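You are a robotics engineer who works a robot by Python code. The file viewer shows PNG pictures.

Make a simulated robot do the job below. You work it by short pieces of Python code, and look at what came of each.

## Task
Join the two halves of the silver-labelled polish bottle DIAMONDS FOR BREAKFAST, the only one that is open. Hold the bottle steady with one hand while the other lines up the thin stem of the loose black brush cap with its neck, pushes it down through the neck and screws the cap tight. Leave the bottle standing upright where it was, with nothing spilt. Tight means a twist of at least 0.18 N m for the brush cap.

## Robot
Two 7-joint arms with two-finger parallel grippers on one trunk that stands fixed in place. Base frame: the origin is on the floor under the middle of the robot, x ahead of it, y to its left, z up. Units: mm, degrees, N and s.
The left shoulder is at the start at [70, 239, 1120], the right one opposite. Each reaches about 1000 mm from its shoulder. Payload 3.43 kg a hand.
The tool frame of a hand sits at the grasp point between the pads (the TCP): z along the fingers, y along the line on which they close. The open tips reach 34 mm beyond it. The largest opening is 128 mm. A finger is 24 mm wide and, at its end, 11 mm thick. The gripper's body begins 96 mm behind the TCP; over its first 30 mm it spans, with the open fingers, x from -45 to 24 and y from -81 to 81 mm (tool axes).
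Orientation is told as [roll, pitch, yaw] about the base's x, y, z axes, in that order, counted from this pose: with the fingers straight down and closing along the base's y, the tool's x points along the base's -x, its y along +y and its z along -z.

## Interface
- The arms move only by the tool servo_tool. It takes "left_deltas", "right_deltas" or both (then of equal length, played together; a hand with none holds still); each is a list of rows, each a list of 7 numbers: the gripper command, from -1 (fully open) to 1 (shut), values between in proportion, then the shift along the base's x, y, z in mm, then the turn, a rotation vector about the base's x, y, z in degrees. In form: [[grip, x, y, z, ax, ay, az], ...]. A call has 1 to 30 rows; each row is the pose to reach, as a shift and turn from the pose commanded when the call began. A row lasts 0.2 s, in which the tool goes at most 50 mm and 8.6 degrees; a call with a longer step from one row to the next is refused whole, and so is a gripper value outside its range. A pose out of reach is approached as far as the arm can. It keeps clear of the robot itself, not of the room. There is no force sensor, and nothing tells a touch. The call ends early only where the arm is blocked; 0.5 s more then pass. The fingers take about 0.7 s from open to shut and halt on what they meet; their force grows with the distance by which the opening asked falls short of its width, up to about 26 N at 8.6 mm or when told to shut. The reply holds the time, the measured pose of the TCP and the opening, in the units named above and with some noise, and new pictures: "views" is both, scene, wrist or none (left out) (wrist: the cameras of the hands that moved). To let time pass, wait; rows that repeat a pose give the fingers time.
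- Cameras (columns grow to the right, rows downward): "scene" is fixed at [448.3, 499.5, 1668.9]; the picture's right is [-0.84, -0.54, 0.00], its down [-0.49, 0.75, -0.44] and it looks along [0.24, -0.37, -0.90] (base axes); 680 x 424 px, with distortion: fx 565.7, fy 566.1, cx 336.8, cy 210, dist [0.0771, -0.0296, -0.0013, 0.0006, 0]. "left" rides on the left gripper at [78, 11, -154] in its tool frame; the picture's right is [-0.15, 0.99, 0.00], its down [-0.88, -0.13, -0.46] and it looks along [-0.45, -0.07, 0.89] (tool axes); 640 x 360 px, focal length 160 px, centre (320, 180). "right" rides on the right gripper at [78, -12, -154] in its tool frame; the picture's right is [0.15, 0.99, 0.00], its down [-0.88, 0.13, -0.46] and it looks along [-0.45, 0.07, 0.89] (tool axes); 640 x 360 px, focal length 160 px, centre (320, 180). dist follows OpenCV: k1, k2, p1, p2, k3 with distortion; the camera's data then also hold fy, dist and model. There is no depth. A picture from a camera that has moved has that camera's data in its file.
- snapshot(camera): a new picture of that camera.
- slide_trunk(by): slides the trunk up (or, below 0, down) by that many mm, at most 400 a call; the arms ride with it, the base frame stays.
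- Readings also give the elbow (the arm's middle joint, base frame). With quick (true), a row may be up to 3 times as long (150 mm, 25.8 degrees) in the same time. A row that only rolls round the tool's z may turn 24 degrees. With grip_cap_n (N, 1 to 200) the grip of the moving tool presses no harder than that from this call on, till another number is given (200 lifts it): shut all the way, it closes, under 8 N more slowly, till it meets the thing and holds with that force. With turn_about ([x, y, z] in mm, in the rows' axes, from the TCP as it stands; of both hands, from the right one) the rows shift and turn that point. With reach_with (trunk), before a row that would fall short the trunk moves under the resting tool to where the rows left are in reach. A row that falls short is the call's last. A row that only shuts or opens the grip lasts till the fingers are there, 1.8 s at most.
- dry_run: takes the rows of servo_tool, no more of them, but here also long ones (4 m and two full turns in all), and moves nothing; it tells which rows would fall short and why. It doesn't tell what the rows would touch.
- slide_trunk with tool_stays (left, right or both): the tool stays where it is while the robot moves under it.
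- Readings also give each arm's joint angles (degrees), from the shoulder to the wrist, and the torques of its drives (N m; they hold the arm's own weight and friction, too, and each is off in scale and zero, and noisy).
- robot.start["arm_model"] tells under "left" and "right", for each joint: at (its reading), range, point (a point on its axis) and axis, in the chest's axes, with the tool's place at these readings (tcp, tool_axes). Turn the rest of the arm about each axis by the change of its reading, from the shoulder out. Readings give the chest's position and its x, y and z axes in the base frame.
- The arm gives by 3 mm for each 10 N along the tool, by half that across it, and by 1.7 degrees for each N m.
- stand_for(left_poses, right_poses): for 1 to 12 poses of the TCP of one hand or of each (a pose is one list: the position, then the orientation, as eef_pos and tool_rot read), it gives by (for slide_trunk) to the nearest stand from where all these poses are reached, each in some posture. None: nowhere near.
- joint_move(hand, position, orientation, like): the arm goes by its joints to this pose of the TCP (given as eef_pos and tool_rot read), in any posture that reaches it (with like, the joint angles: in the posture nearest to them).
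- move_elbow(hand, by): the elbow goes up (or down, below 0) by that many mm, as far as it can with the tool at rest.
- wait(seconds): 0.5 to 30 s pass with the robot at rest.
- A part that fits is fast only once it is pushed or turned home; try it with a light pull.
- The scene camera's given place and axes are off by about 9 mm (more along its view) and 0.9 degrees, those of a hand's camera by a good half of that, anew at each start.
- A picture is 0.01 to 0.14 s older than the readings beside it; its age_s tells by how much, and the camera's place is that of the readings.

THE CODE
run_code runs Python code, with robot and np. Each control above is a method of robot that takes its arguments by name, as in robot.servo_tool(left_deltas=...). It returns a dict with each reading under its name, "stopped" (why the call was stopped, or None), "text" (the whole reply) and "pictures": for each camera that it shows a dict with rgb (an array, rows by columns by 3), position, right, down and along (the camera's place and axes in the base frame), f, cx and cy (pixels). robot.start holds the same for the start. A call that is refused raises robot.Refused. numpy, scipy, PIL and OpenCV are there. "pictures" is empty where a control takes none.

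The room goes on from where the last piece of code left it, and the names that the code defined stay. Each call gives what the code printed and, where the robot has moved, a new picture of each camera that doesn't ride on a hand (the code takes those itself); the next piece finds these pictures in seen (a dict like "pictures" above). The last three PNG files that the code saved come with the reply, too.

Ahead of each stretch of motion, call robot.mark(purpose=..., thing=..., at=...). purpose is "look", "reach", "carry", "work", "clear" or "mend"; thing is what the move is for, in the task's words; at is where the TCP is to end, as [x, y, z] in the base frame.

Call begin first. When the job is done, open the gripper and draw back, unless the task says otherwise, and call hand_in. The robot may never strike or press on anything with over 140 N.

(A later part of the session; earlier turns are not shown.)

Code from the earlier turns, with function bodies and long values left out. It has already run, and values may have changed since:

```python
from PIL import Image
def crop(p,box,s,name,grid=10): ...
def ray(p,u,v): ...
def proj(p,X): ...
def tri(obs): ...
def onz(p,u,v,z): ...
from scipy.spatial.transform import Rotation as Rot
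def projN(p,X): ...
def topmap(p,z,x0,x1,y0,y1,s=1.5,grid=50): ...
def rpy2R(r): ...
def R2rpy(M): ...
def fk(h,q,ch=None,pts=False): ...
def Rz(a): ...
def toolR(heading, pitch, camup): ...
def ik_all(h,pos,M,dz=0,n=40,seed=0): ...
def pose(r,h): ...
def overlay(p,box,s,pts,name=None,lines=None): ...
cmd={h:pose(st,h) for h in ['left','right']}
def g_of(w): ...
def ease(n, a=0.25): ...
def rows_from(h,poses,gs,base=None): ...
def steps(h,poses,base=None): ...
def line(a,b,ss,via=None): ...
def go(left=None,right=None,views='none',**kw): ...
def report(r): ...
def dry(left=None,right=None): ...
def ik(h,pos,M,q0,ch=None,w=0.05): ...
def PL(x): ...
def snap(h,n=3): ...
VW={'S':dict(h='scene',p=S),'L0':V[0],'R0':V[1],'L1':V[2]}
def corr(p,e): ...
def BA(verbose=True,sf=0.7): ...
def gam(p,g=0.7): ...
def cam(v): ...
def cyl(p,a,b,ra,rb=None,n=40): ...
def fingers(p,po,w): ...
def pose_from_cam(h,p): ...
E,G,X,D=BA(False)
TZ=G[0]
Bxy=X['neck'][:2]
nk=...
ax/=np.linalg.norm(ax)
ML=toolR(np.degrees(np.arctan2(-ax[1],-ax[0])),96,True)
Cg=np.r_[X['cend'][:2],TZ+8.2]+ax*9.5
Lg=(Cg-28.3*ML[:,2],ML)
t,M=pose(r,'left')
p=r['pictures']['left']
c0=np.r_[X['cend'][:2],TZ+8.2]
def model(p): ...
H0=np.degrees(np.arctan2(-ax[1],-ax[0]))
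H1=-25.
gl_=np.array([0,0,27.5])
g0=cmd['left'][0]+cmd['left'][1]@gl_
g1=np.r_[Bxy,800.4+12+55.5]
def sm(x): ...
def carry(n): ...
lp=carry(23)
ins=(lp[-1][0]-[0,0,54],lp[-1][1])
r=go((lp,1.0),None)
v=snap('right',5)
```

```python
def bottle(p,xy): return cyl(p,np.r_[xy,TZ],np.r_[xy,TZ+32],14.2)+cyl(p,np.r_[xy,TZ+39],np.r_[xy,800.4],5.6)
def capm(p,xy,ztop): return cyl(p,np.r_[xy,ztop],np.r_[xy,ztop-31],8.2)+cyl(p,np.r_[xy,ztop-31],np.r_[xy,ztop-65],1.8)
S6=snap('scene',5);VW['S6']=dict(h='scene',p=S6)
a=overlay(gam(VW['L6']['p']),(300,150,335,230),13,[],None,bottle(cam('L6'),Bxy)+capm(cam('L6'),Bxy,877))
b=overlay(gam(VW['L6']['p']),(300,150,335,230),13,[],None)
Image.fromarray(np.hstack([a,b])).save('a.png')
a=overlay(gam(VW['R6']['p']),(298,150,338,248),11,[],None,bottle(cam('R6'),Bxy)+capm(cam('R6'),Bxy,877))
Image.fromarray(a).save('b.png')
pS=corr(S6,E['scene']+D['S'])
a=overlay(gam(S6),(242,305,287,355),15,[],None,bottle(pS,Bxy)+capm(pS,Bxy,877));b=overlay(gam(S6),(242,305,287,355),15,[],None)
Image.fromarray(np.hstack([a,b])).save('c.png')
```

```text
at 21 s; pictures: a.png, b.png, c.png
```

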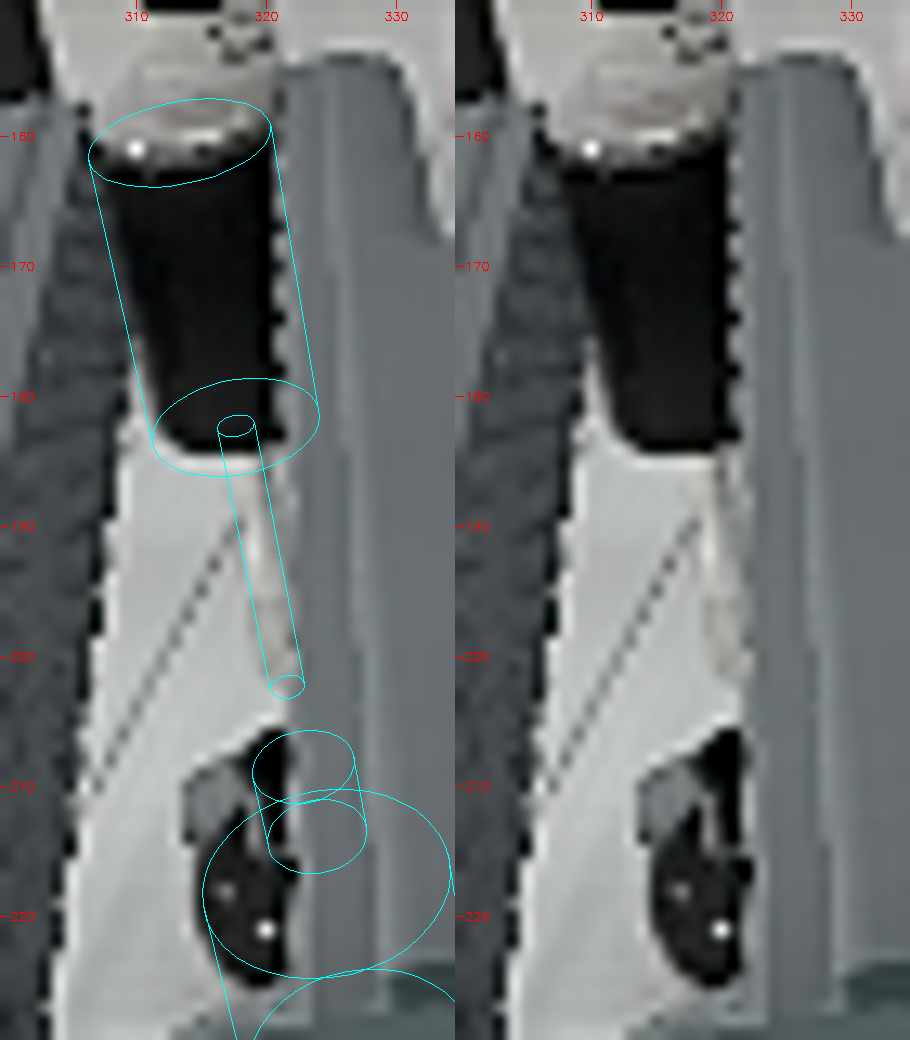

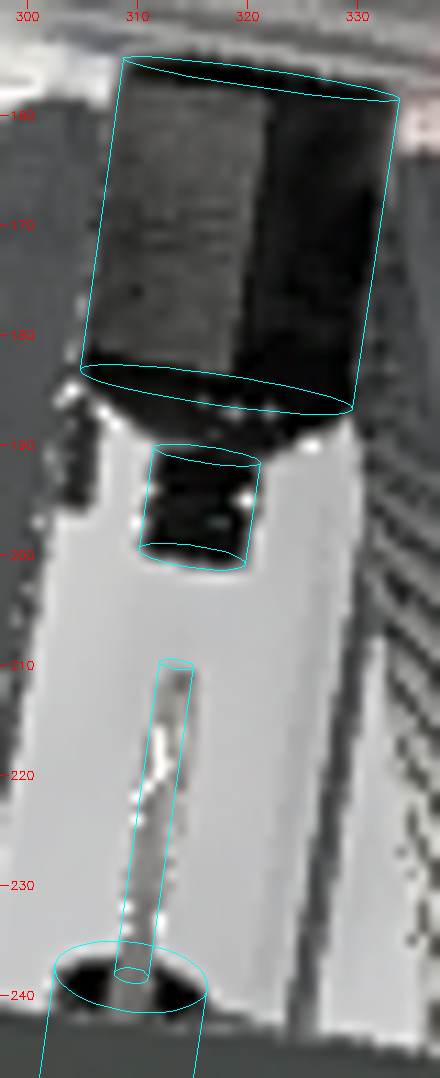

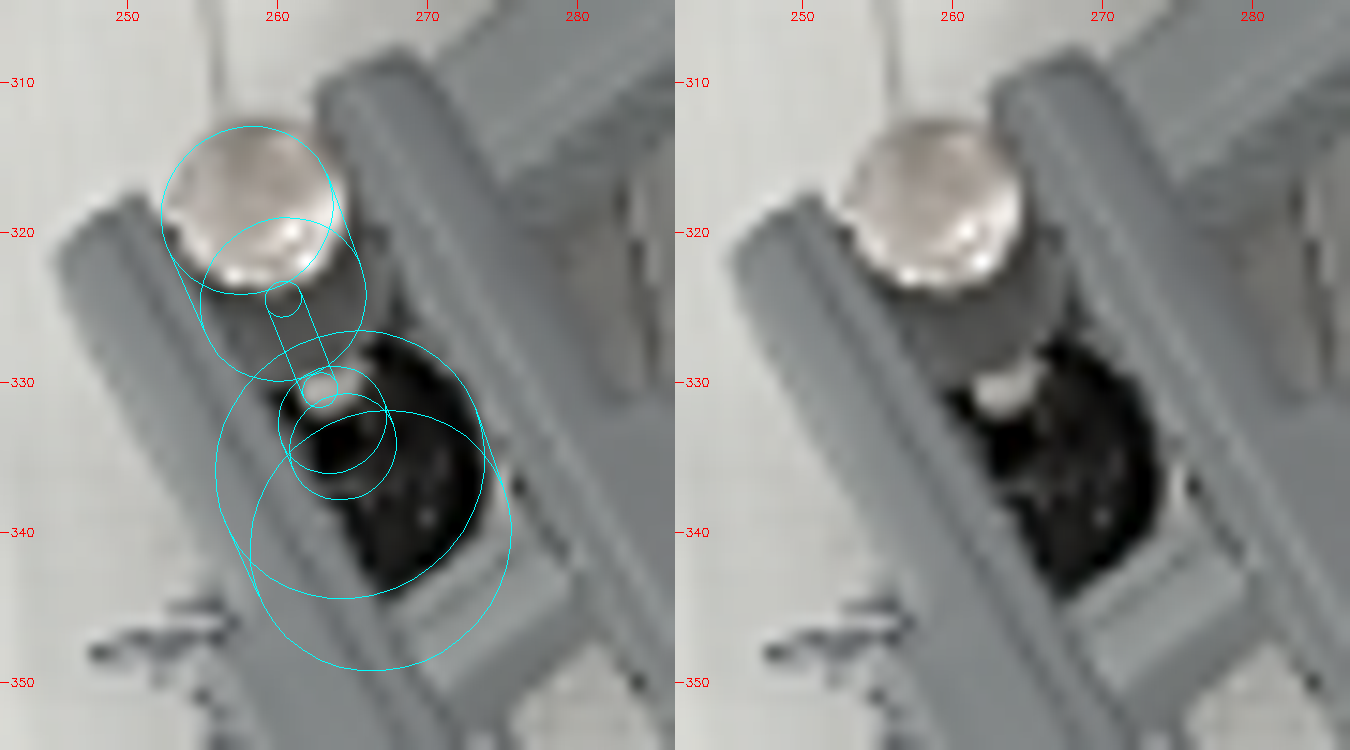

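```python
p0,M0=cmd['left'];dxy=-1.2*M0[:,1]
ps=[(p0+dxy*min(1,k/2)+[0,0,-d],M0) for k,d in zip(range(1,7),[2,5.5,9,12.5,16,18])]
robot.mark(purpose='work',thing='black brush cap (stem down through the neck)',at=[float(v) for v in p0+dxy+[0,0,-55]])
r=go((ps,1.0),None)
def look(tag,ztop,n=5):
    for h,k in(('left','L'),('right','R')):
        v=snap(h,n);v['pose']=pose_from_cam(h,v['p']);VW[k+tag]=v;print(h,v['pose'][0])
    Sx=snap('scene',n);VW['S'+tag]=dict(h='scene',p=Sx)
    pl,pr=cam('L'+tag),cam('R'+tag)
    a=overlay(gam(VW['L'+tag]['p']),(300,150,335,225),12,[],None,bottle(pl,Bxy)+capm(pl,Bxy,ztop));b=overlay(gam(VW['L'+tag]['p']),(300,150,335,225),12,[],None)
    Image.fromarray(np.hstack([a,b])).save('a.png')
    a=overlay(gam(VW['R'+tag]['p']),(295,150,340,245),10,[],None,bottle(pr,Bxy)+capm(pr,Bxy,ztop));b=overlay(gam(VW['R'+tag]['p']),(295,150,340,245),10,[],None)
    Image.fromarray(np.hstack([a,b])).save('b.png')
    a=overlay(gam(Sx),(242,308,287,353),14,[],None,bottle(pS,Bxy)+capm(pS,Bxy,ztop));b=overlay(gam(Sx),(242,308,287,353),14,[],None)
    Image.fromarray(np.hstack([a,b])).save('c.png')
look('7',878.5-18)
```

```text
t 22.8 stopped None chest [3.9, 4.1, 1133.7]
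left [640.7 377.2 852.1] err [ 0.7 -0.9 -0.7] roterr [0.03, 0.21, -0.2] w 16.4 q [7.3, 64.2, -27.0, 110.6, -41.1, -5.3, -79.1] tau [12.91, 21.7, 12.68, 6.6, -0.06, 0.17, -0.23] elbow [121.7, 619.3, 938.3]
right [656.2 349.8 779.7] err [-1.4 -1.4  1.7] roterr [-0.29, 0.09, -0.09] w 27.8 q [63.9, -6.3, -93.4, 65.9, -153.2, 15.1, -137.8] tau [16.42, -4.97, 5.3, -0.12, -0.47, -0.59, 0.44] elbow [449.4, -159.8, 948.1]
left [639.4 376.1 852.7]
right [657.6 350.3 778.8]
at 23 s; pictures: scene, a.png, b.png, c.png
```

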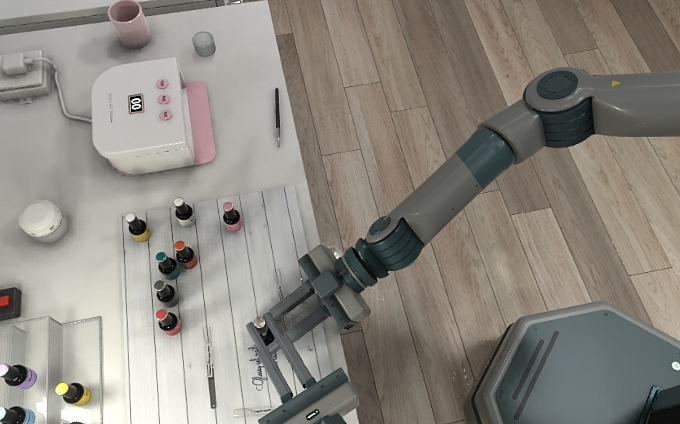

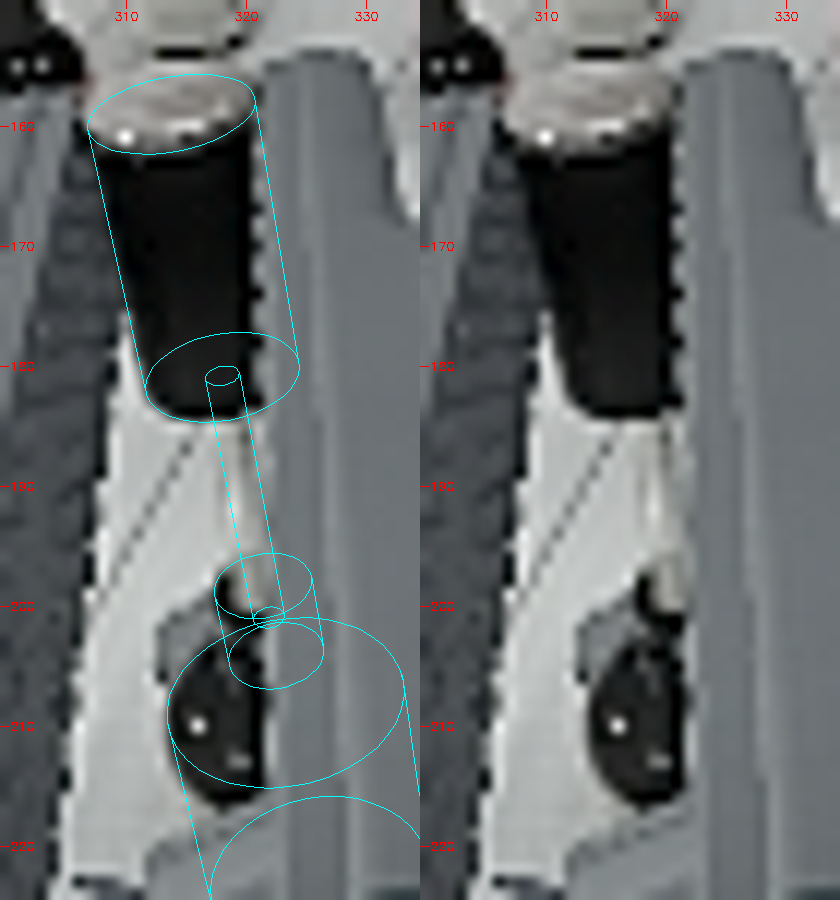

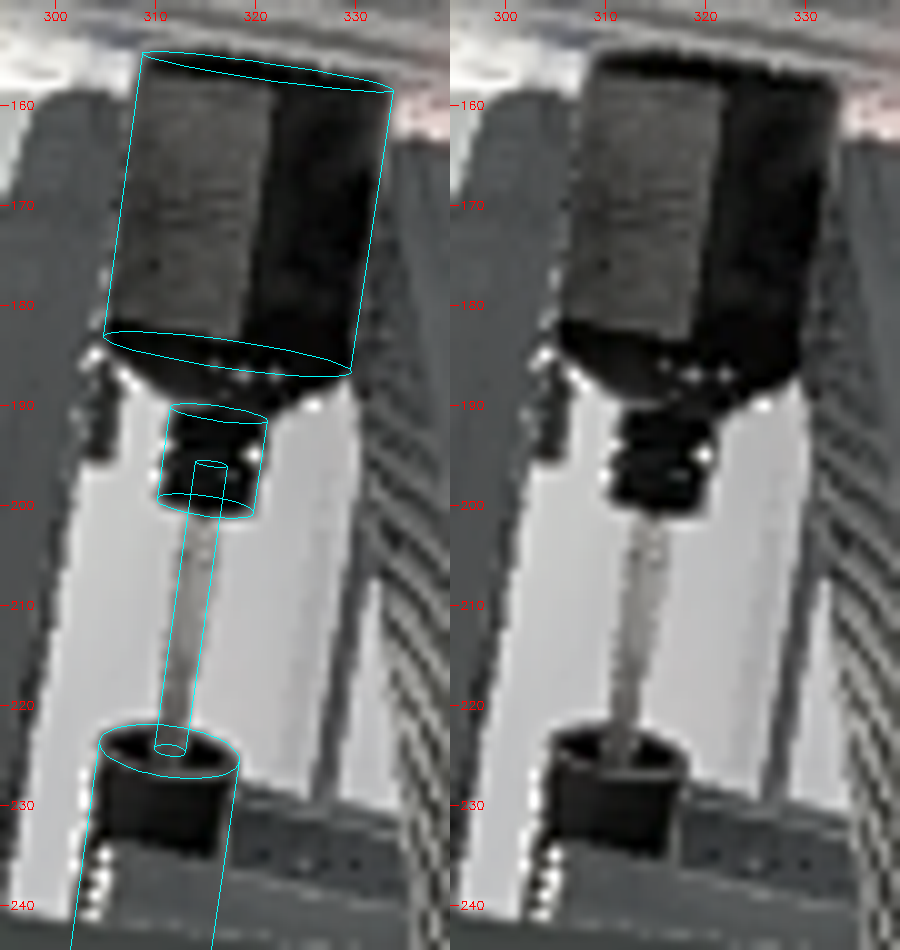

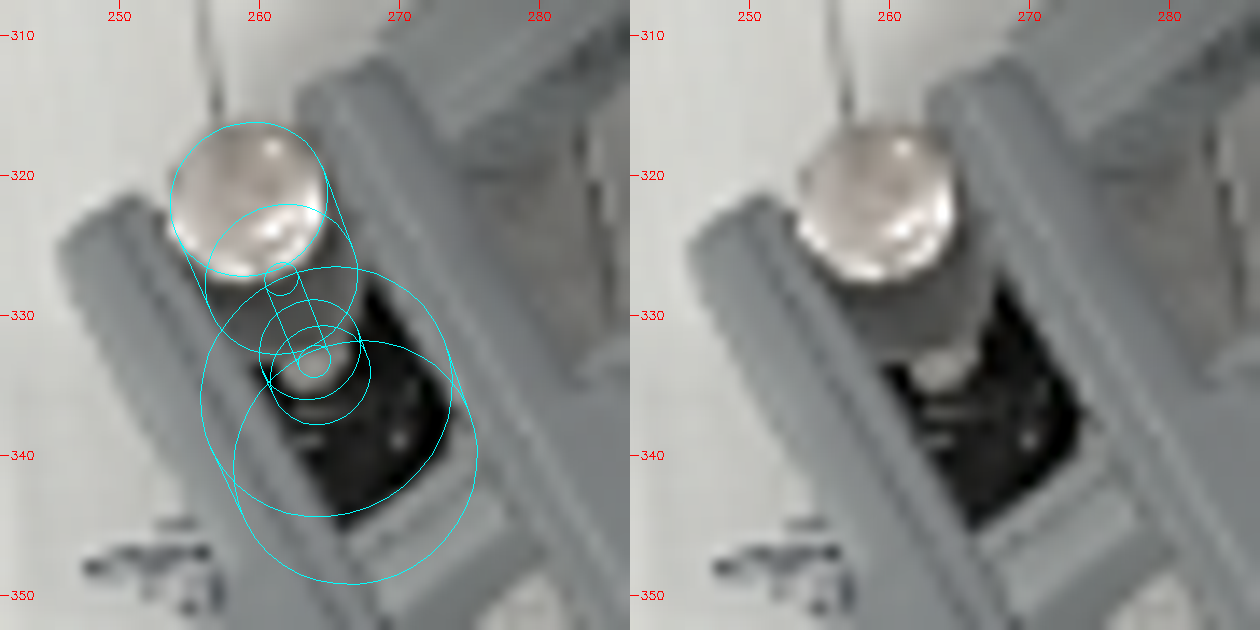

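```python
p0,M0=cmd['left']
ps=[(p0+[0,0,-d],M0) for d in [3,8,14,20,25,29,32,34.5,36.3,37.5]]
r=dry((ps,1.0))
r=go((ps,1.0),None)
look('8',860.5-37.5)
```

```text
every row is in reach
t 25.0 stopped None chest [3.8, 4.0, 1133.7]
left [640.6 376.9 815.7] err [ 0.6 -1.2  0.4] roterr [-0.07, 0.03, -0.2] w 16.4 q [3.2, 58.0, -22.0, 106.5, -44.8, -0.5, -81.2] tau [12.04, 20.48, 11.5, 6.33, -0.04, 0.23, -0.23] elbow [114.6, 597.3, 898.1]
right [656.1 349.8 779.8] err [-1.5 -1.4  1.8] roterr [-0.21, 0.26, 0.07] w 27.8 q [64.0, -6.3, -93.5, 65.8, -153.1, 15.1, -137.8] tau [17.63, -5.95, 5.38, 1.06, -0.64, -0.56, 0.47] elbow [449.4, -159.8, 948.1]
left [640.  377.  817.1]
right [657.5 350.3 778.8]
at 26 s; pictures: scene, a.png, b.png, c.png
```

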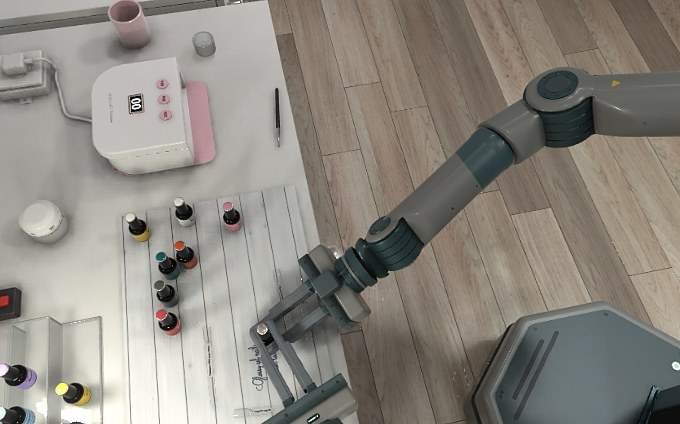

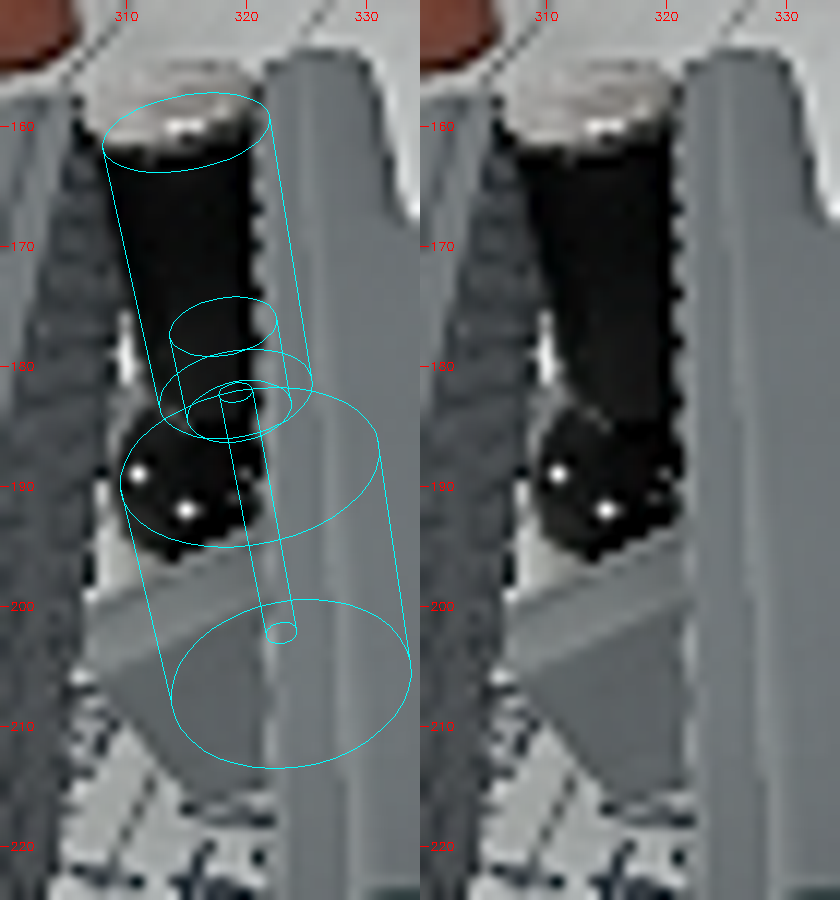

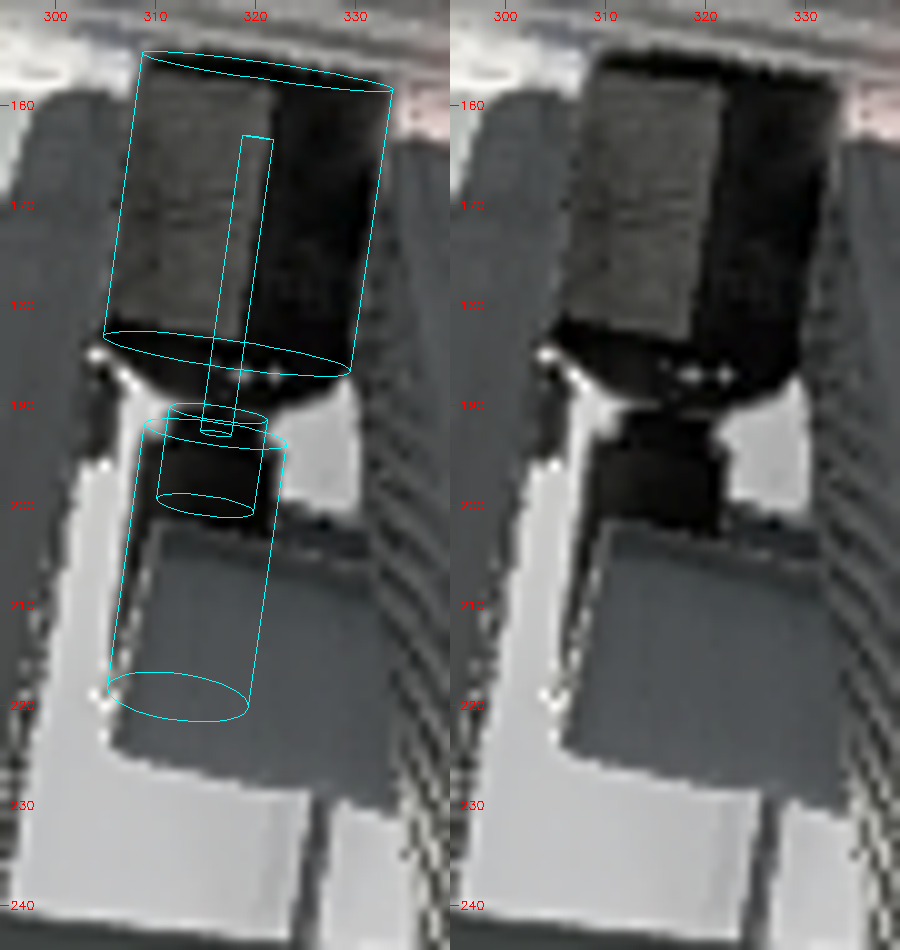

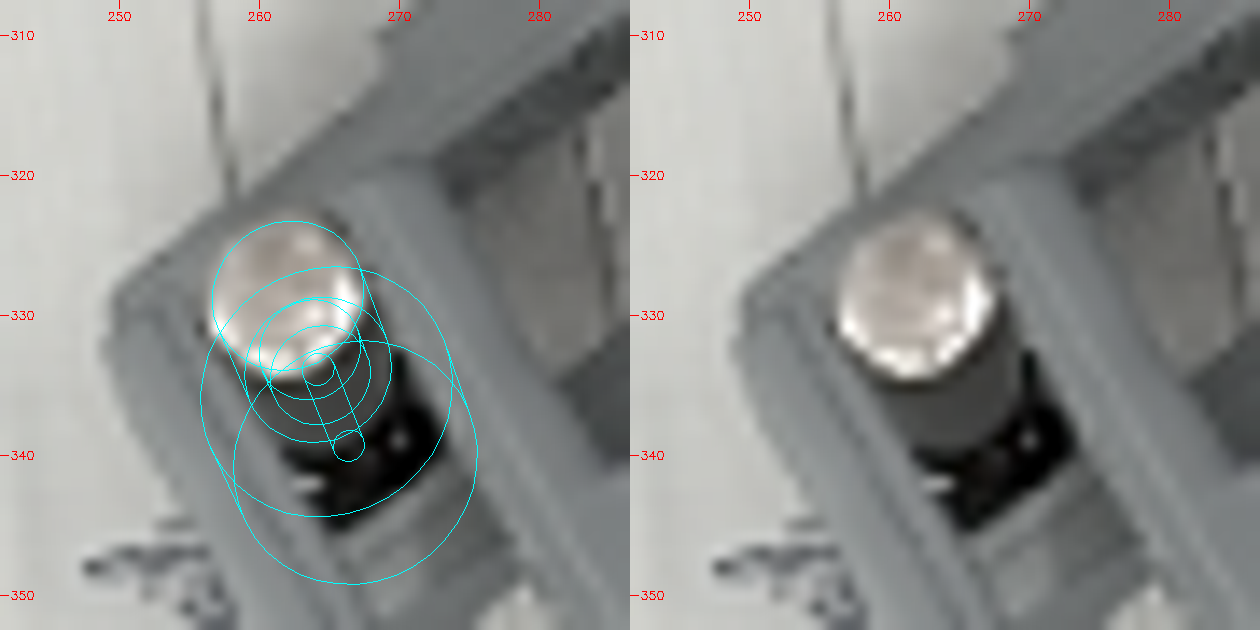

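```python
pL,MLc=cmd['left']
T0=pL+MLc@np.array([0,0,34.])
capxy=(pL+MLc@np.array([0,0,27.5]))[:2];print(capxy,Bxy,T0)
ZT=806.
def swing(roll,n=28,xy=None):
    xy=Bxy if xy is None else xy
    ss=np.linspace(0,1,801);out=[]
    def at(s):
        pit=6+84*np.interp(s,[0,.05,.7,.82,1],[0,.05,.9,1,1])
        ro=roll*np.interp(s,[0,.22,.35,1],[0,0,.07,1])
        z=T0[2]+(842-T0[2])*sm(s/0.3)+(ZT-842)*sm((s-0.66)/0.34)
        p=np.r_[T0[:2]+(xy-T0[:2])*sm(s/0.6),z]
        M=toolR(H1,pit,True)@Rz(-ro);return p-34*M[:,2],M
    ps=[at(s) for s in ss]
    c=np.r_[0,np.cumsum([max(np.degrees(Rot.from_matrix(b[1]@a[1].T).magnitude())/8,np.linalg.norm(b[0]-a[0])/12) for a,b in zip(ps,ps[1:])])]
    return [at(s) for s in np.interp(ease(n,0.1)*c[-1],c,ss)]
for roll in (0,120,150,180,220,300):
    sp=swing(roll);print(roll,np.round(steps('left',sp),1),end=' ');dry((sp,g_of(30)))
```

```text
[664.7 366.5] [664.2 365.4] [670.6 363.8 811.7]
0 [5.9 4. ] every row is in reach
120 [9.7 6.4] every row is in reach
150 [11.2  7.5] every row is in reach
180 [12.8  8.5] every row is in reach
220 [14.6 10. ] left hand would fall short: row 23, 24, 25, 26, 27, 28 (row 23: joint 3, 5 at its end (1 is at the shoulder); short by 1.0 mm and 104.0 degrees; another posture of the arm reaches the last pose; with reach_with the robot looks for a place from which the rows are in reach)
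300 [18.9 12.9] every row is in reach
at 26 s; pictures: scene
```

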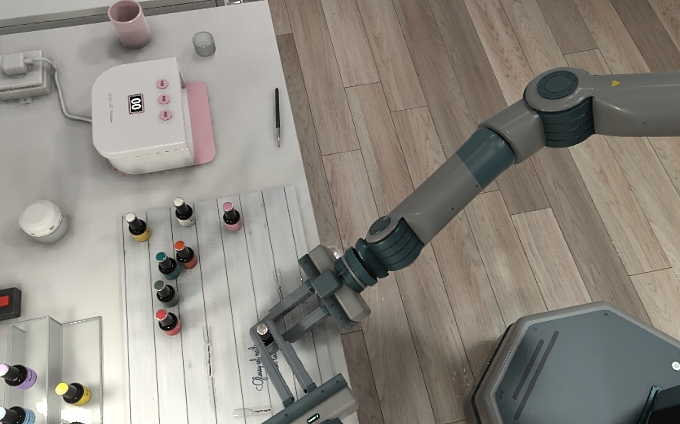

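```python
def rows_from(h,poses,gs,base=None):
    p0,M0=cmd[h] if base is None else base;out=[];prev=np.zeros(3)
    for (p,M),g in zip(poses,gs):
        v=Rot.from_matrix(M@M0.T).as_rotvec(degrees=True);n=np.linalg.norm(v)
        if n>1e-6: v=min([v+k*360*v/n for k in(-2,-1,0,1,2)],key=lambda c:np.linalg.norm(c-prev))
        prev=v;out.append([float(g)]+[float(a) for a in p-p0]+[float(a) for a in v])
    return out
for roll in (0,130,150,170,200,260,320):
    sp=swing(roll,14);pe,Me=sp[-1]
    sc=[(pe,Rz(-a)@Me) for a in np.arange(1,17)*23]
    print(roll,end=' ');dry((sp+sc,g_of(30)))
```

```text
0 left hand would fall short: row 15, 16, 17, 18, 19, 20, 21, 22, 30 (row 15: joint 7 at its end (1 is at the shoulder); short by 0.0 mm and 20.0 degrees; another posture of the arm reaches the last pose; with reach_with the robot looks for a place from which the rows are in reach)
130 left hand would fall short: row 20, 21, 22, 23, 24, 25, 26, 27, 28 (row 20: joint 7 at its end (1 is at the shoulder); short by 0.0 mm and 3.0 degrees; another posture of the arm reaches the last pose; with reach_with the robot looks for a place from which the rows are in reach)
150 left hand would fall short: row 21, 22, 23, 24, 25, 26, 27, 28, 29 (row 21: joint 7 at its end (1 is at the shoulder); short by 0.0 mm and 6.0 degrees; another posture of the arm reaches the last pose; with reach_with the robot looks for a place from which the rows are in reach)
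170 left hand would fall short: row 22, 23, 24, 25, 26, 27, 28, 29, 30 (row 22: joint 7 at its end (1 is at the shoulder); short by 2.0 mm and 9.0 degrees; another posture of the arm reaches the last pose; with reach_with the robot looks for a place from which the rows are in reach)
200 left hand would fall short: row 24, 25, 26, 27, 28, 29, 30 (row 24: joint 7 at its end (1 is at the shoulder); short by 0.0 mm and 27.0 degrees; another posture of the arm reaches the last pose; with reach_with the robot looks for a place from which the rows are in reach)
260 left hand would fall short: row 26, 27, 28, 29, 30 (row 26: joint 7 at its end (1 is at the shoulder); short by 0.0 mm and 12.0 degrees; another posture of the arm reaches the last pose; with reach_with the robot looks for a place from which the rows are in reach)
320 left hand would fall short: row 29, 30 (row 29: joint 7 at its end (1 is at the shoulder); short by 0.0 mm and 22.0 degrees; another posture of the arm reaches the last pose; with reach_with the robot looks for a place from which the rows are in reach)
at 26 s; pictures: scene
```

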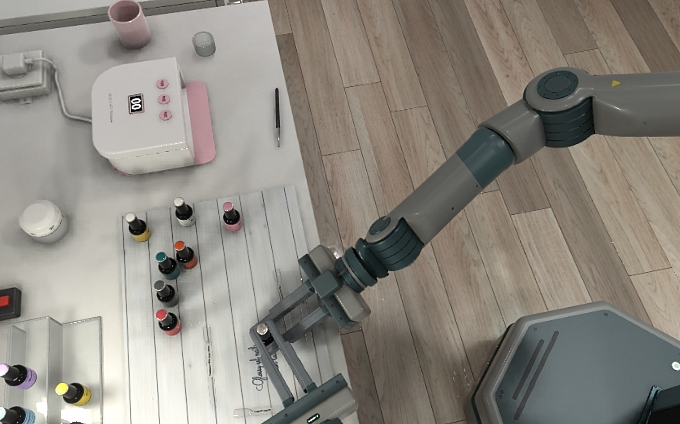

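```python
def regrip_path(total=328):
    out=[];n1=14
    for s in ease(n1,0.15)*1.0:
        pit=6+84*np.interp(s,[0,.08,.25,1],[0,.02,.14,1])
        hd=H1+32*np.interp(s,[0,.08,.4,1],[0,.05,.55,1])
        ro=20*np.interp(s,[0,.4,1],[0,0,1])
        z=T0[2]+(843-T0[2])*np.sin(np.pi/2*min(1,s/0.3))-6*sm((s-.6)/.4)
        p=np.r_[T0[:2]+(Bxy-T0[:2])*sm(s/0.6),z];M=toolR(hd,pit,True)@Rz(-ro)
        out.append((p-34*M[:,2],M))
    pe,Me=out[-1];rest=total-52;n2=13
    w=np.array([15,21]+[23.4]*9+[18,11]);a=np.cumsum(w)/w.sum()*rest
    for k in range(n2):
        out.append((np.r_[Bxy,pe[2]+(ZT+34-pe[2])*sm((k+1)/n2)],Rz(a[k])@Me))
    return out
sp=regrip_path();print(steps('left',sp[:14]),steps('left',sp))
for x in sp[:14]: print((x[0]+34*x[1][:,2]),x[1][:,2].round(2).tolist())
path=[cmd['left']]+sp
r=dry((path,g_of(32)))
if 'every row is in reach' in r['text']:
    robot.mark(purpose='reach',thing='black brush cap (new grip from above, to screw it)',at=[float(v) for v in sp[-1][0]])
    try:
        r=go((path,g_of(32)),None)
        look('9',824)
    except robot.Refused as e: print('refused',e)
```

```text
(np.float64(12.69457355916534), np.float64(8.963660309706729)) (np.float64(12.69457355916534), np.float64(23.433962264150995))
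[670.6 363.8 816.8] [0.9, -0.41, -0.12]
[670.1 363.9 827.3] [0.91, -0.38, -0.15]
[669.2 364.2 837. ] [0.92, -0.31, -0.24]
[668.1 364.5 842.3] [0.92, -0.24, -0.32]
[666.8 364.8 843. ] [0.88, -0.16, -0.45]
[665.6 365.1 843. ] [0.82, -0.1, -0.56]
[664.7 365.3 843. ] [0.74, -0.06, -0.67]
[664.3 365.4 843. ] [0.65, -0.03, -0.76]
[664.2 365.4 842.6] [0.54, -0.01, -0.84]
[664.2 365.4 841.3] [0.42, 0.01, -0.91]
[664.2 365.4 839.5] [0.3, 0.01, -0.95]
[664.2 365.4 837.9] [0.17, 0.01, -0.99]
[664.2 365.4 837.1] [0.05, 0.01, -1.0]
[664.2 365.4 837. ] [0.0, 0.0, -1.0]
every row is in reach
refused row 6 steps farther than a row can; nothing moved
at 26 s; pictures: scene
```

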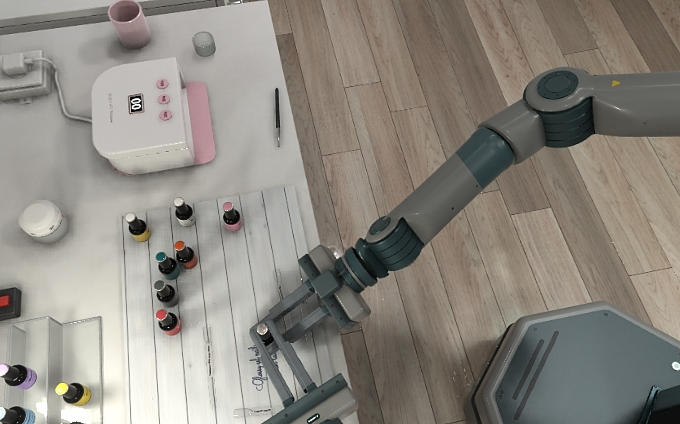

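```python
def regrip_path(total=328,n1=16):
    out=[]
    for s in ease(n1,0.15)*1.0:
        pit=6+84*np.interp(s,[0,.08,.25,1],[0,.02,.14,1])
        hd=H1+32*np.interp(s,[0,.08,.4,1],[0,.05,.55,1])
        ro=20*np.interp(s,[0,.4,1],[0,0,1])
        z=T0[2]+(843-T0[2])*np.sin(np.pi/2*min(1,s/0.3))-6*sm((s-.6)/.4)
        p=np.r_[T0[:2]+(Bxy-T0[:2])*sm(s/0.6),z];M=toolR(hd,pit,True)@Rz(-ro)
        out.append((p-34*M[:,2],M))
    pe,Me=out[-1];rest=total-52;n2=13
    w=np.array([15,21]+[23.4]*9+[18,11]);a=np.cumsum(w)/w.sum()*rest
    for k in range(n2):
        out.append((np.r_[Bxy,pe[2]+(ZT+34-pe[2])*sm((k+1)/n2)],Rz(a[k])@Me))
    return out
sp=regrip_path();print(steps('left',sp[:16]),steps('left',sp))
path=[cmd['left']]+sp
r=dry((path,g_of(32)))
if 'every row is in reach' in r['text']:
    try:
        r=go((path,g_of(32)),None)
        look('9',824)
    except robot.Refused as e: print('refused',e);print(np.array(rows_from('left',path,[0]*30)))
```

```text
(np.float64(12.031335643716945), np.float64(7.844624645586783)) (np.float64(12.031335643716945), np.float64(23.433962264150995))
every row is in reach
refused row 20 steps farther than a row can; nothing moved
[[   0.     0.     0.     0.     0.     0.     0. ]
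 [   0.    -0.1   -0.3    4.4    0.2    0.5    0.5]
 [   0.    -0.6   -0.8   13.7    0.7    1.5    1.6]
 [   0.    -1.6   -2.7   25.5    2.2    5.4    5.1]
 [   0.    -2.6   -4.6   34.4    3.5    9.3    8.6]
 [   0.    -3.2   -6.5   40.2    5.1   14.8   12. ]
 [   0.    -3.    -8.3   43.9    6.6   21.4   15.4]
 [   0.    -2.1   -9.7   47.3    7.1   28.4   18.3]
 [   0.    -0.5  -10.6   50.4    6.3   35.6   20.7]
 [   0.     1.9  -11.4   53.2    5.4   42.9   23.3]
 [   0.     5.   -12.1   55.5    4.5   50.1   26.1]
 [   0.     8.4  -12.7   56.7    3.4   57.2   29. ]
 [   0.    12.   -13.    56.9    2.3   64.3   32. ]
 [   0.    15.9  -13.1   56.5    1.1   71.4   35.1]
 [   0.    19.8  -13.    56.    -0.1   78.5   38.4]
 [   0.    22.9  -12.8   55.8   -1.1   84.    40.9]
 [   0.    24.3  -12.6   55.7   -1.5   86.5   42.1]
 [   0.    24.3  -12.6   55.2  -13.    87.2   54.1]
 [   0.    24.3  -12.6   53.8  -29.8   86.4   70.5]
 [   0.    24.3  -12.6   51.5  -49.2   82.7   88.3]
 [   0.    24.3  -12.6   48.7  -69.2   75.7  105.2]
 [   0.    24.3  -12.6   45.5  -89.8   64.8  120.9]
 [   0.    24.3  -12.6   42.  -110.8   49.6  134.7]
 [   0.    24.3  -12.6   38.4 -131.6   28.9  146. ]
 [   0.    24.3  -12.6   35.  -151.6    1.8  153.4]
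 [   0.    24.3  -12.6   31.7 -169.3  -33.1  154.9]
 [   0.    24.3  -12.6   28.9 -182.3  -76.5  147.6]
 [   0.    24.3  -12.6   26.7 -186.4 -128.   127.5]
 [   0.    24.3  -12.6   25.2 -179.7 -170.5  100.9]
 [   0.    24.3  -12.6   24.7 -170.1 -195.7   79.4]]
at 26 s; pictures: scene
```

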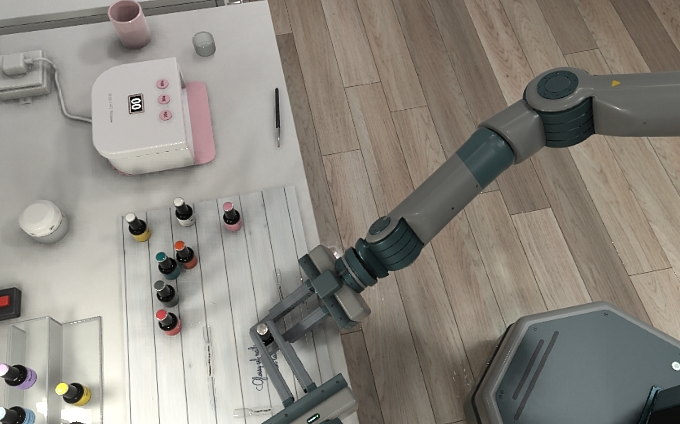

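```python
def regrip_path(total=328,n1=16):
    out=[]
    for s in ease(n1,0.15)*1.0:
        pit=6+84*np.interp(s,[0,.08,.25,1],[0,.02,.14,1])
        hd=H1+32*np.interp(s,[0,.08,.4,1],[0,.05,.55,1])
        ro=20*np.interp(s,[0,.4,1],[0,0,1])
        z=T0[2]+(842-T0[2])*np.sin(np.pi/2*min(1,s/0.3))-13*sm((s-.5)/.5)
        p=np.r_[T0[:2]+(Bxy-T0[:2])*sm(s/0.6),z];M=toolR(hd,pit,True)@Rz(-ro)
        out.append((p-34*M[:,2],M))
    pe,Me=out[-1];rest=total-52;n2=13
    w=np.array([15,21]+[23.4]*9+[18,11]);a=np.cumsum(w)/w.sum()*rest
    return out,[(np.r_[Bxy,pe[2]+(ZT+34-pe[2])*(k+1)/n2],Rz(a[k])@Me) for k in range(n2)]
s1,s2=regrip_path()
r=dry((s1+s2,g_of(32)))
if 'every row is in reach' in r['text']:
    r=go(([cmd['left']]+s1,g_of(32)),None)
    if r['stopped'] is None and np.linalg.norm(pose(r,'left')[0]-cmd['left'][0])<5:
        r=go((s2,g_of(32)),None)
    look('9',824)
    overlay(VW['L9']['p'],(200,100,440,260),5,[],'a.png',bottle(cam('L9'),Bxy)+capm(cam('L9'),Bxy,824))
```

```text
every row is in reach
t 31.3 stopped None chest [5.0, 2.9, 1135.0]
left [663.9 365.5 863.4] err [-0.3  0.1  0.4] roterr [-0.05, 0.31, -0.1] w 32.5 q [74.1, 47.7, -69.1, 86.8, 78.8, -98.2, -116.8] tau [26.22, 5.09, 13.89, 3.63, 0.01, 0.46, -0.22] elbow [372.4, 536.9, 1061.6]
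right [656.3 349.8 779.8] err [-1.3 -1.4  1.8] roterr [-0.3, 0.06, -0.09] w 27.8 q [63.7, -6.4, -93.3, 65.8, -153.5, 15.2, -137.9] tau [17.51, -5.28, 6.32, 1.55, -0.63, -0.48, 0.45] elbow [448.7, -159.9, 948.9]
t 34.3 stopped None chest [6.3, 2.0, 1133.9]
left [664.8 366.2 838.9] err [ 0.6  0.8 -1.1] roterr [-0.11, 0.17, 0.2] w 32.5 q [63.6, 44.5, -54.4, 86.5, 69.8, -104.2, 156.8] tau [26.6, 6.75, 12.86, 5.13, -0.11, 0.37, -0.17] elbow [368.9, 519.2, 1007.9]
right [656.3 349.9 779.8] err [-1.3 -1.3  1.8] roterr [-0.29, 0.09, 0.01] w 27.8 q [63.8, -6.4, -93.3, 65.9, -153.4, 15.3, -137.9] tau [17.51, -5.33, 6.57, 0.59, -0.53, -0.71, 0.48] elbow [447.1, -161.2, 946.5]
left [664.2 364.2 839.3]
right [657.6 350.4 778.8]
at 34 s; pictures: scene, b.png, c.png, a.png
```

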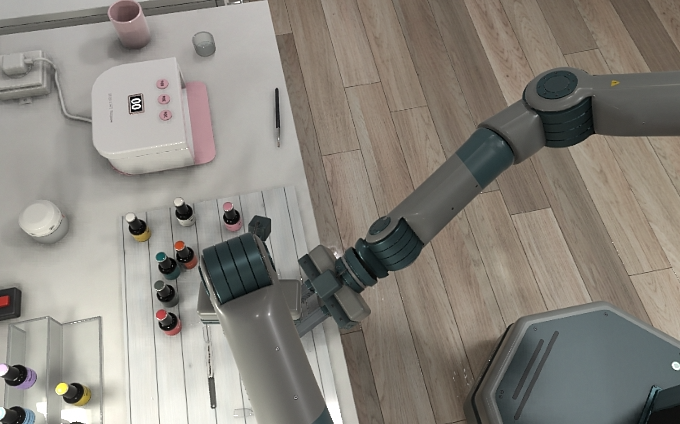

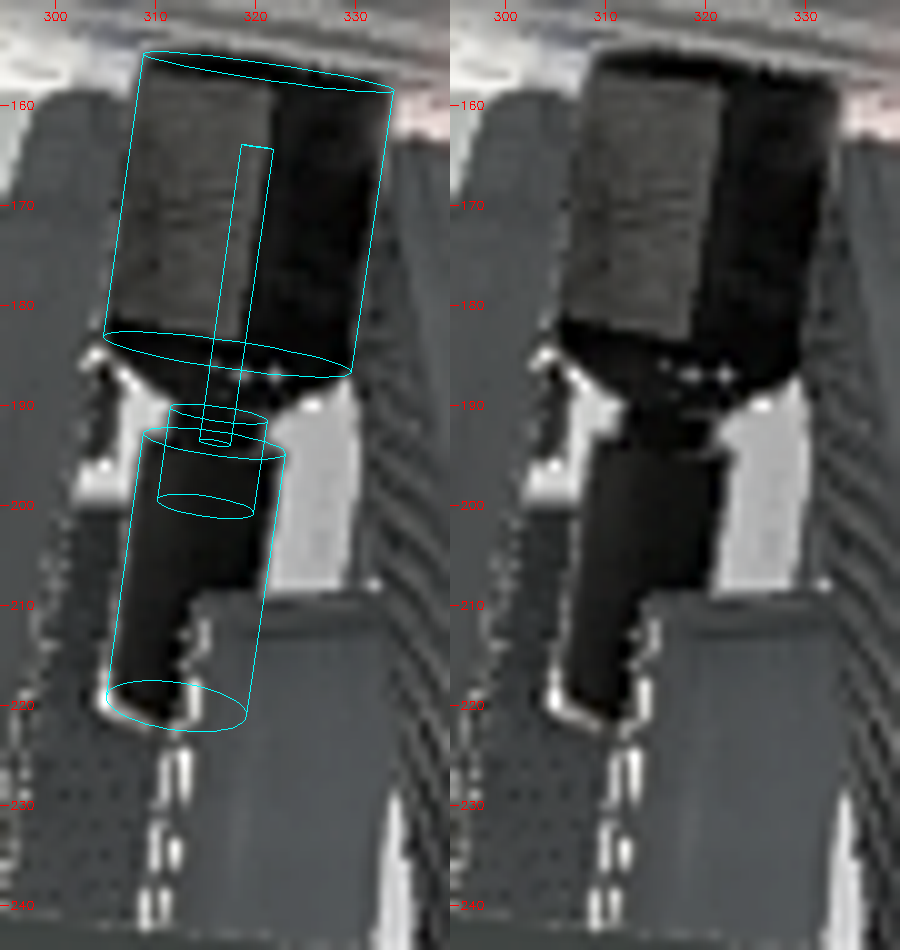

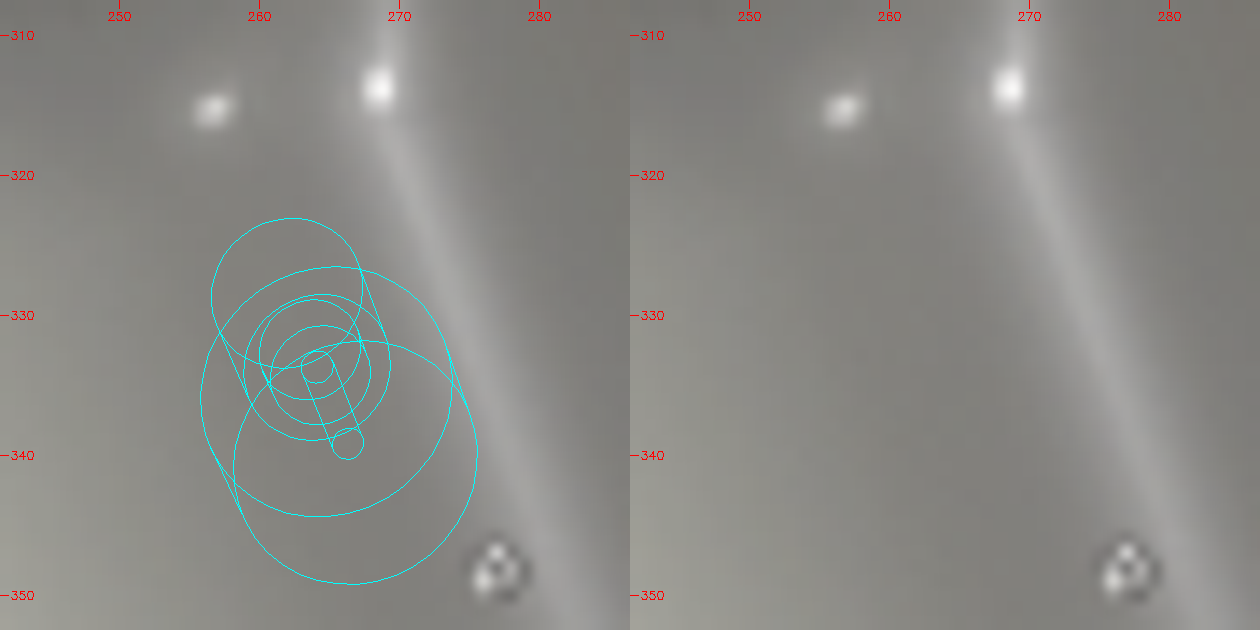

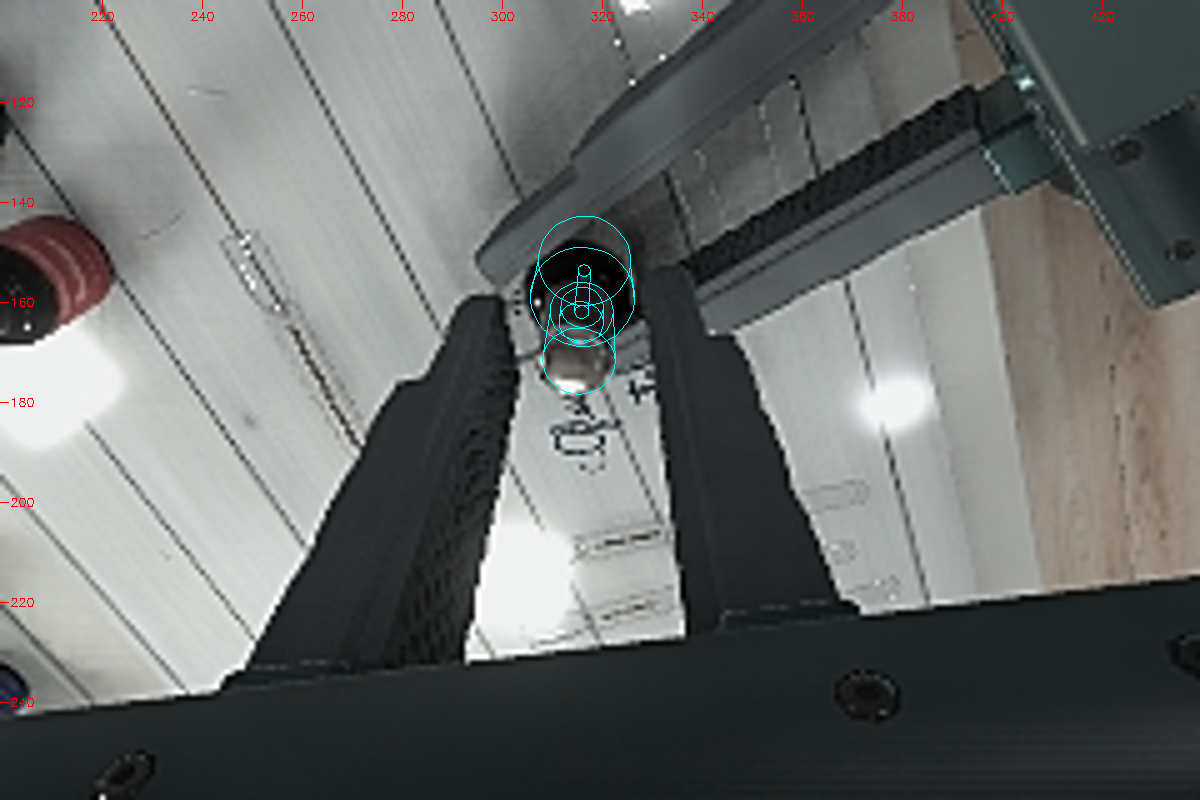

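```python
t,M=VW['L9']['pose'];pl=corr(VW['L9']['p'],E['left'])
print('cap top in tool',M.T@(onz(pl,314.7,171.7,824)-t))
def turn(total,dz,w):
    p0,M0=cmd['left'];w=np.array(w,float);a=np.cumsum(w)/w.sum()
    return [(p0+[0,0,dz*s],Rz(-total*s)@M0) for s in a]
robot.mark(purpose='work',thing='black brush cap (screw it tight)',at=[float(v) for v in cmd['left'][0]+[0,0,-3]])
r=go(([cmd['left']],1.0),None)
tp=turn(250,-2.6,[8,14]+[19]*11+[14,8])
r=go((tp,1.0),None)
def look2(tag,ztop,n=5):
    for h,k in(('left','L'),('right','R')):
        v=snap(h,n);v['pose']=pose_from_cam(h,v['p']);VW[k+tag]=v;print(h,v['pose'][0])
    ims=[overlay(gam(VW[k]['p']),(298,150,338,228),11,[],None) for k in('R9','R'+tag)]
    ims.append(overlay(gam(VW['R'+tag]['p']),(298,150,338,228),11,[],None,capm(cam('R'+tag),Bxy,ztop)[:4]))
    Image.fromarray(np.hstack(ims)).save('b.png')
    overlay(gam(VW['L'+tag]['p']),(280,135,350,195),12,[],'a.png')
look2('10',821.5)
```

```text
cap top in tool [-0.7 -1.5 15.3]
t 34.9 stopped None chest [6.1, 1.9, 1133.9]
left [665.  366.5 838.9] err [ 0.8  1.1 -1.1] roterr [-0.25, 0.2, 0.2] w 16.3 q [63.6, 44.5, -54.4, 86.3, 69.9, -104.2, 156.7] tau [26.74, 6.43, 11.82, 4.05, 0.07, 0.37, -0.25] elbow [368.9, 519.2, 1007.9]
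right [656.2 349.8 779.8] err [-1.4 -1.4  1.8] roterr [-0.29, 0.09, 0.01] w 27.8 q [63.8, -6.4, -93.4, 65.9, -153.4, 15.3, -137.9] tau [17.41, -5.58, 6.26, 1.3, -0.48, -0.58, 0.41] elbow [447.1, -161.2, 946.5]
t 38.4 stopped None chest [6.2, 2.1, 1134.3]
left [663.5 366.  836. ] err [-0.7  0.6 -1.4] roterr [-0.22, -0.46, -0.0] w 16.3 q [73.8, 48.3, -72.7, 86.9, 78.6, -93.9, -90.5] tau [25.25, 4.29, 11.98, 3.99, 0.44, 0.42, -0.17] elbow [367.5, 537.6, 1056.9]
right [657.4 348.8 778.6] err [-0.2 -2.4  0.6] roterr [-0.03, 0.18, -0.23] w 27.8 q [63.5, -6.2, -93.0, 66.1, -153.7, 15.2, -137.9] tau [18.87, -6.48, 7.52, 1.01, -0.92, -0.93, 0.28] elbow [445.0, -160.2, 943.6]
left [664.5 364.3 837.5]
right [655.9 349.8 779.4]
at 38 s; pictures: scene, b.png, a.png
```

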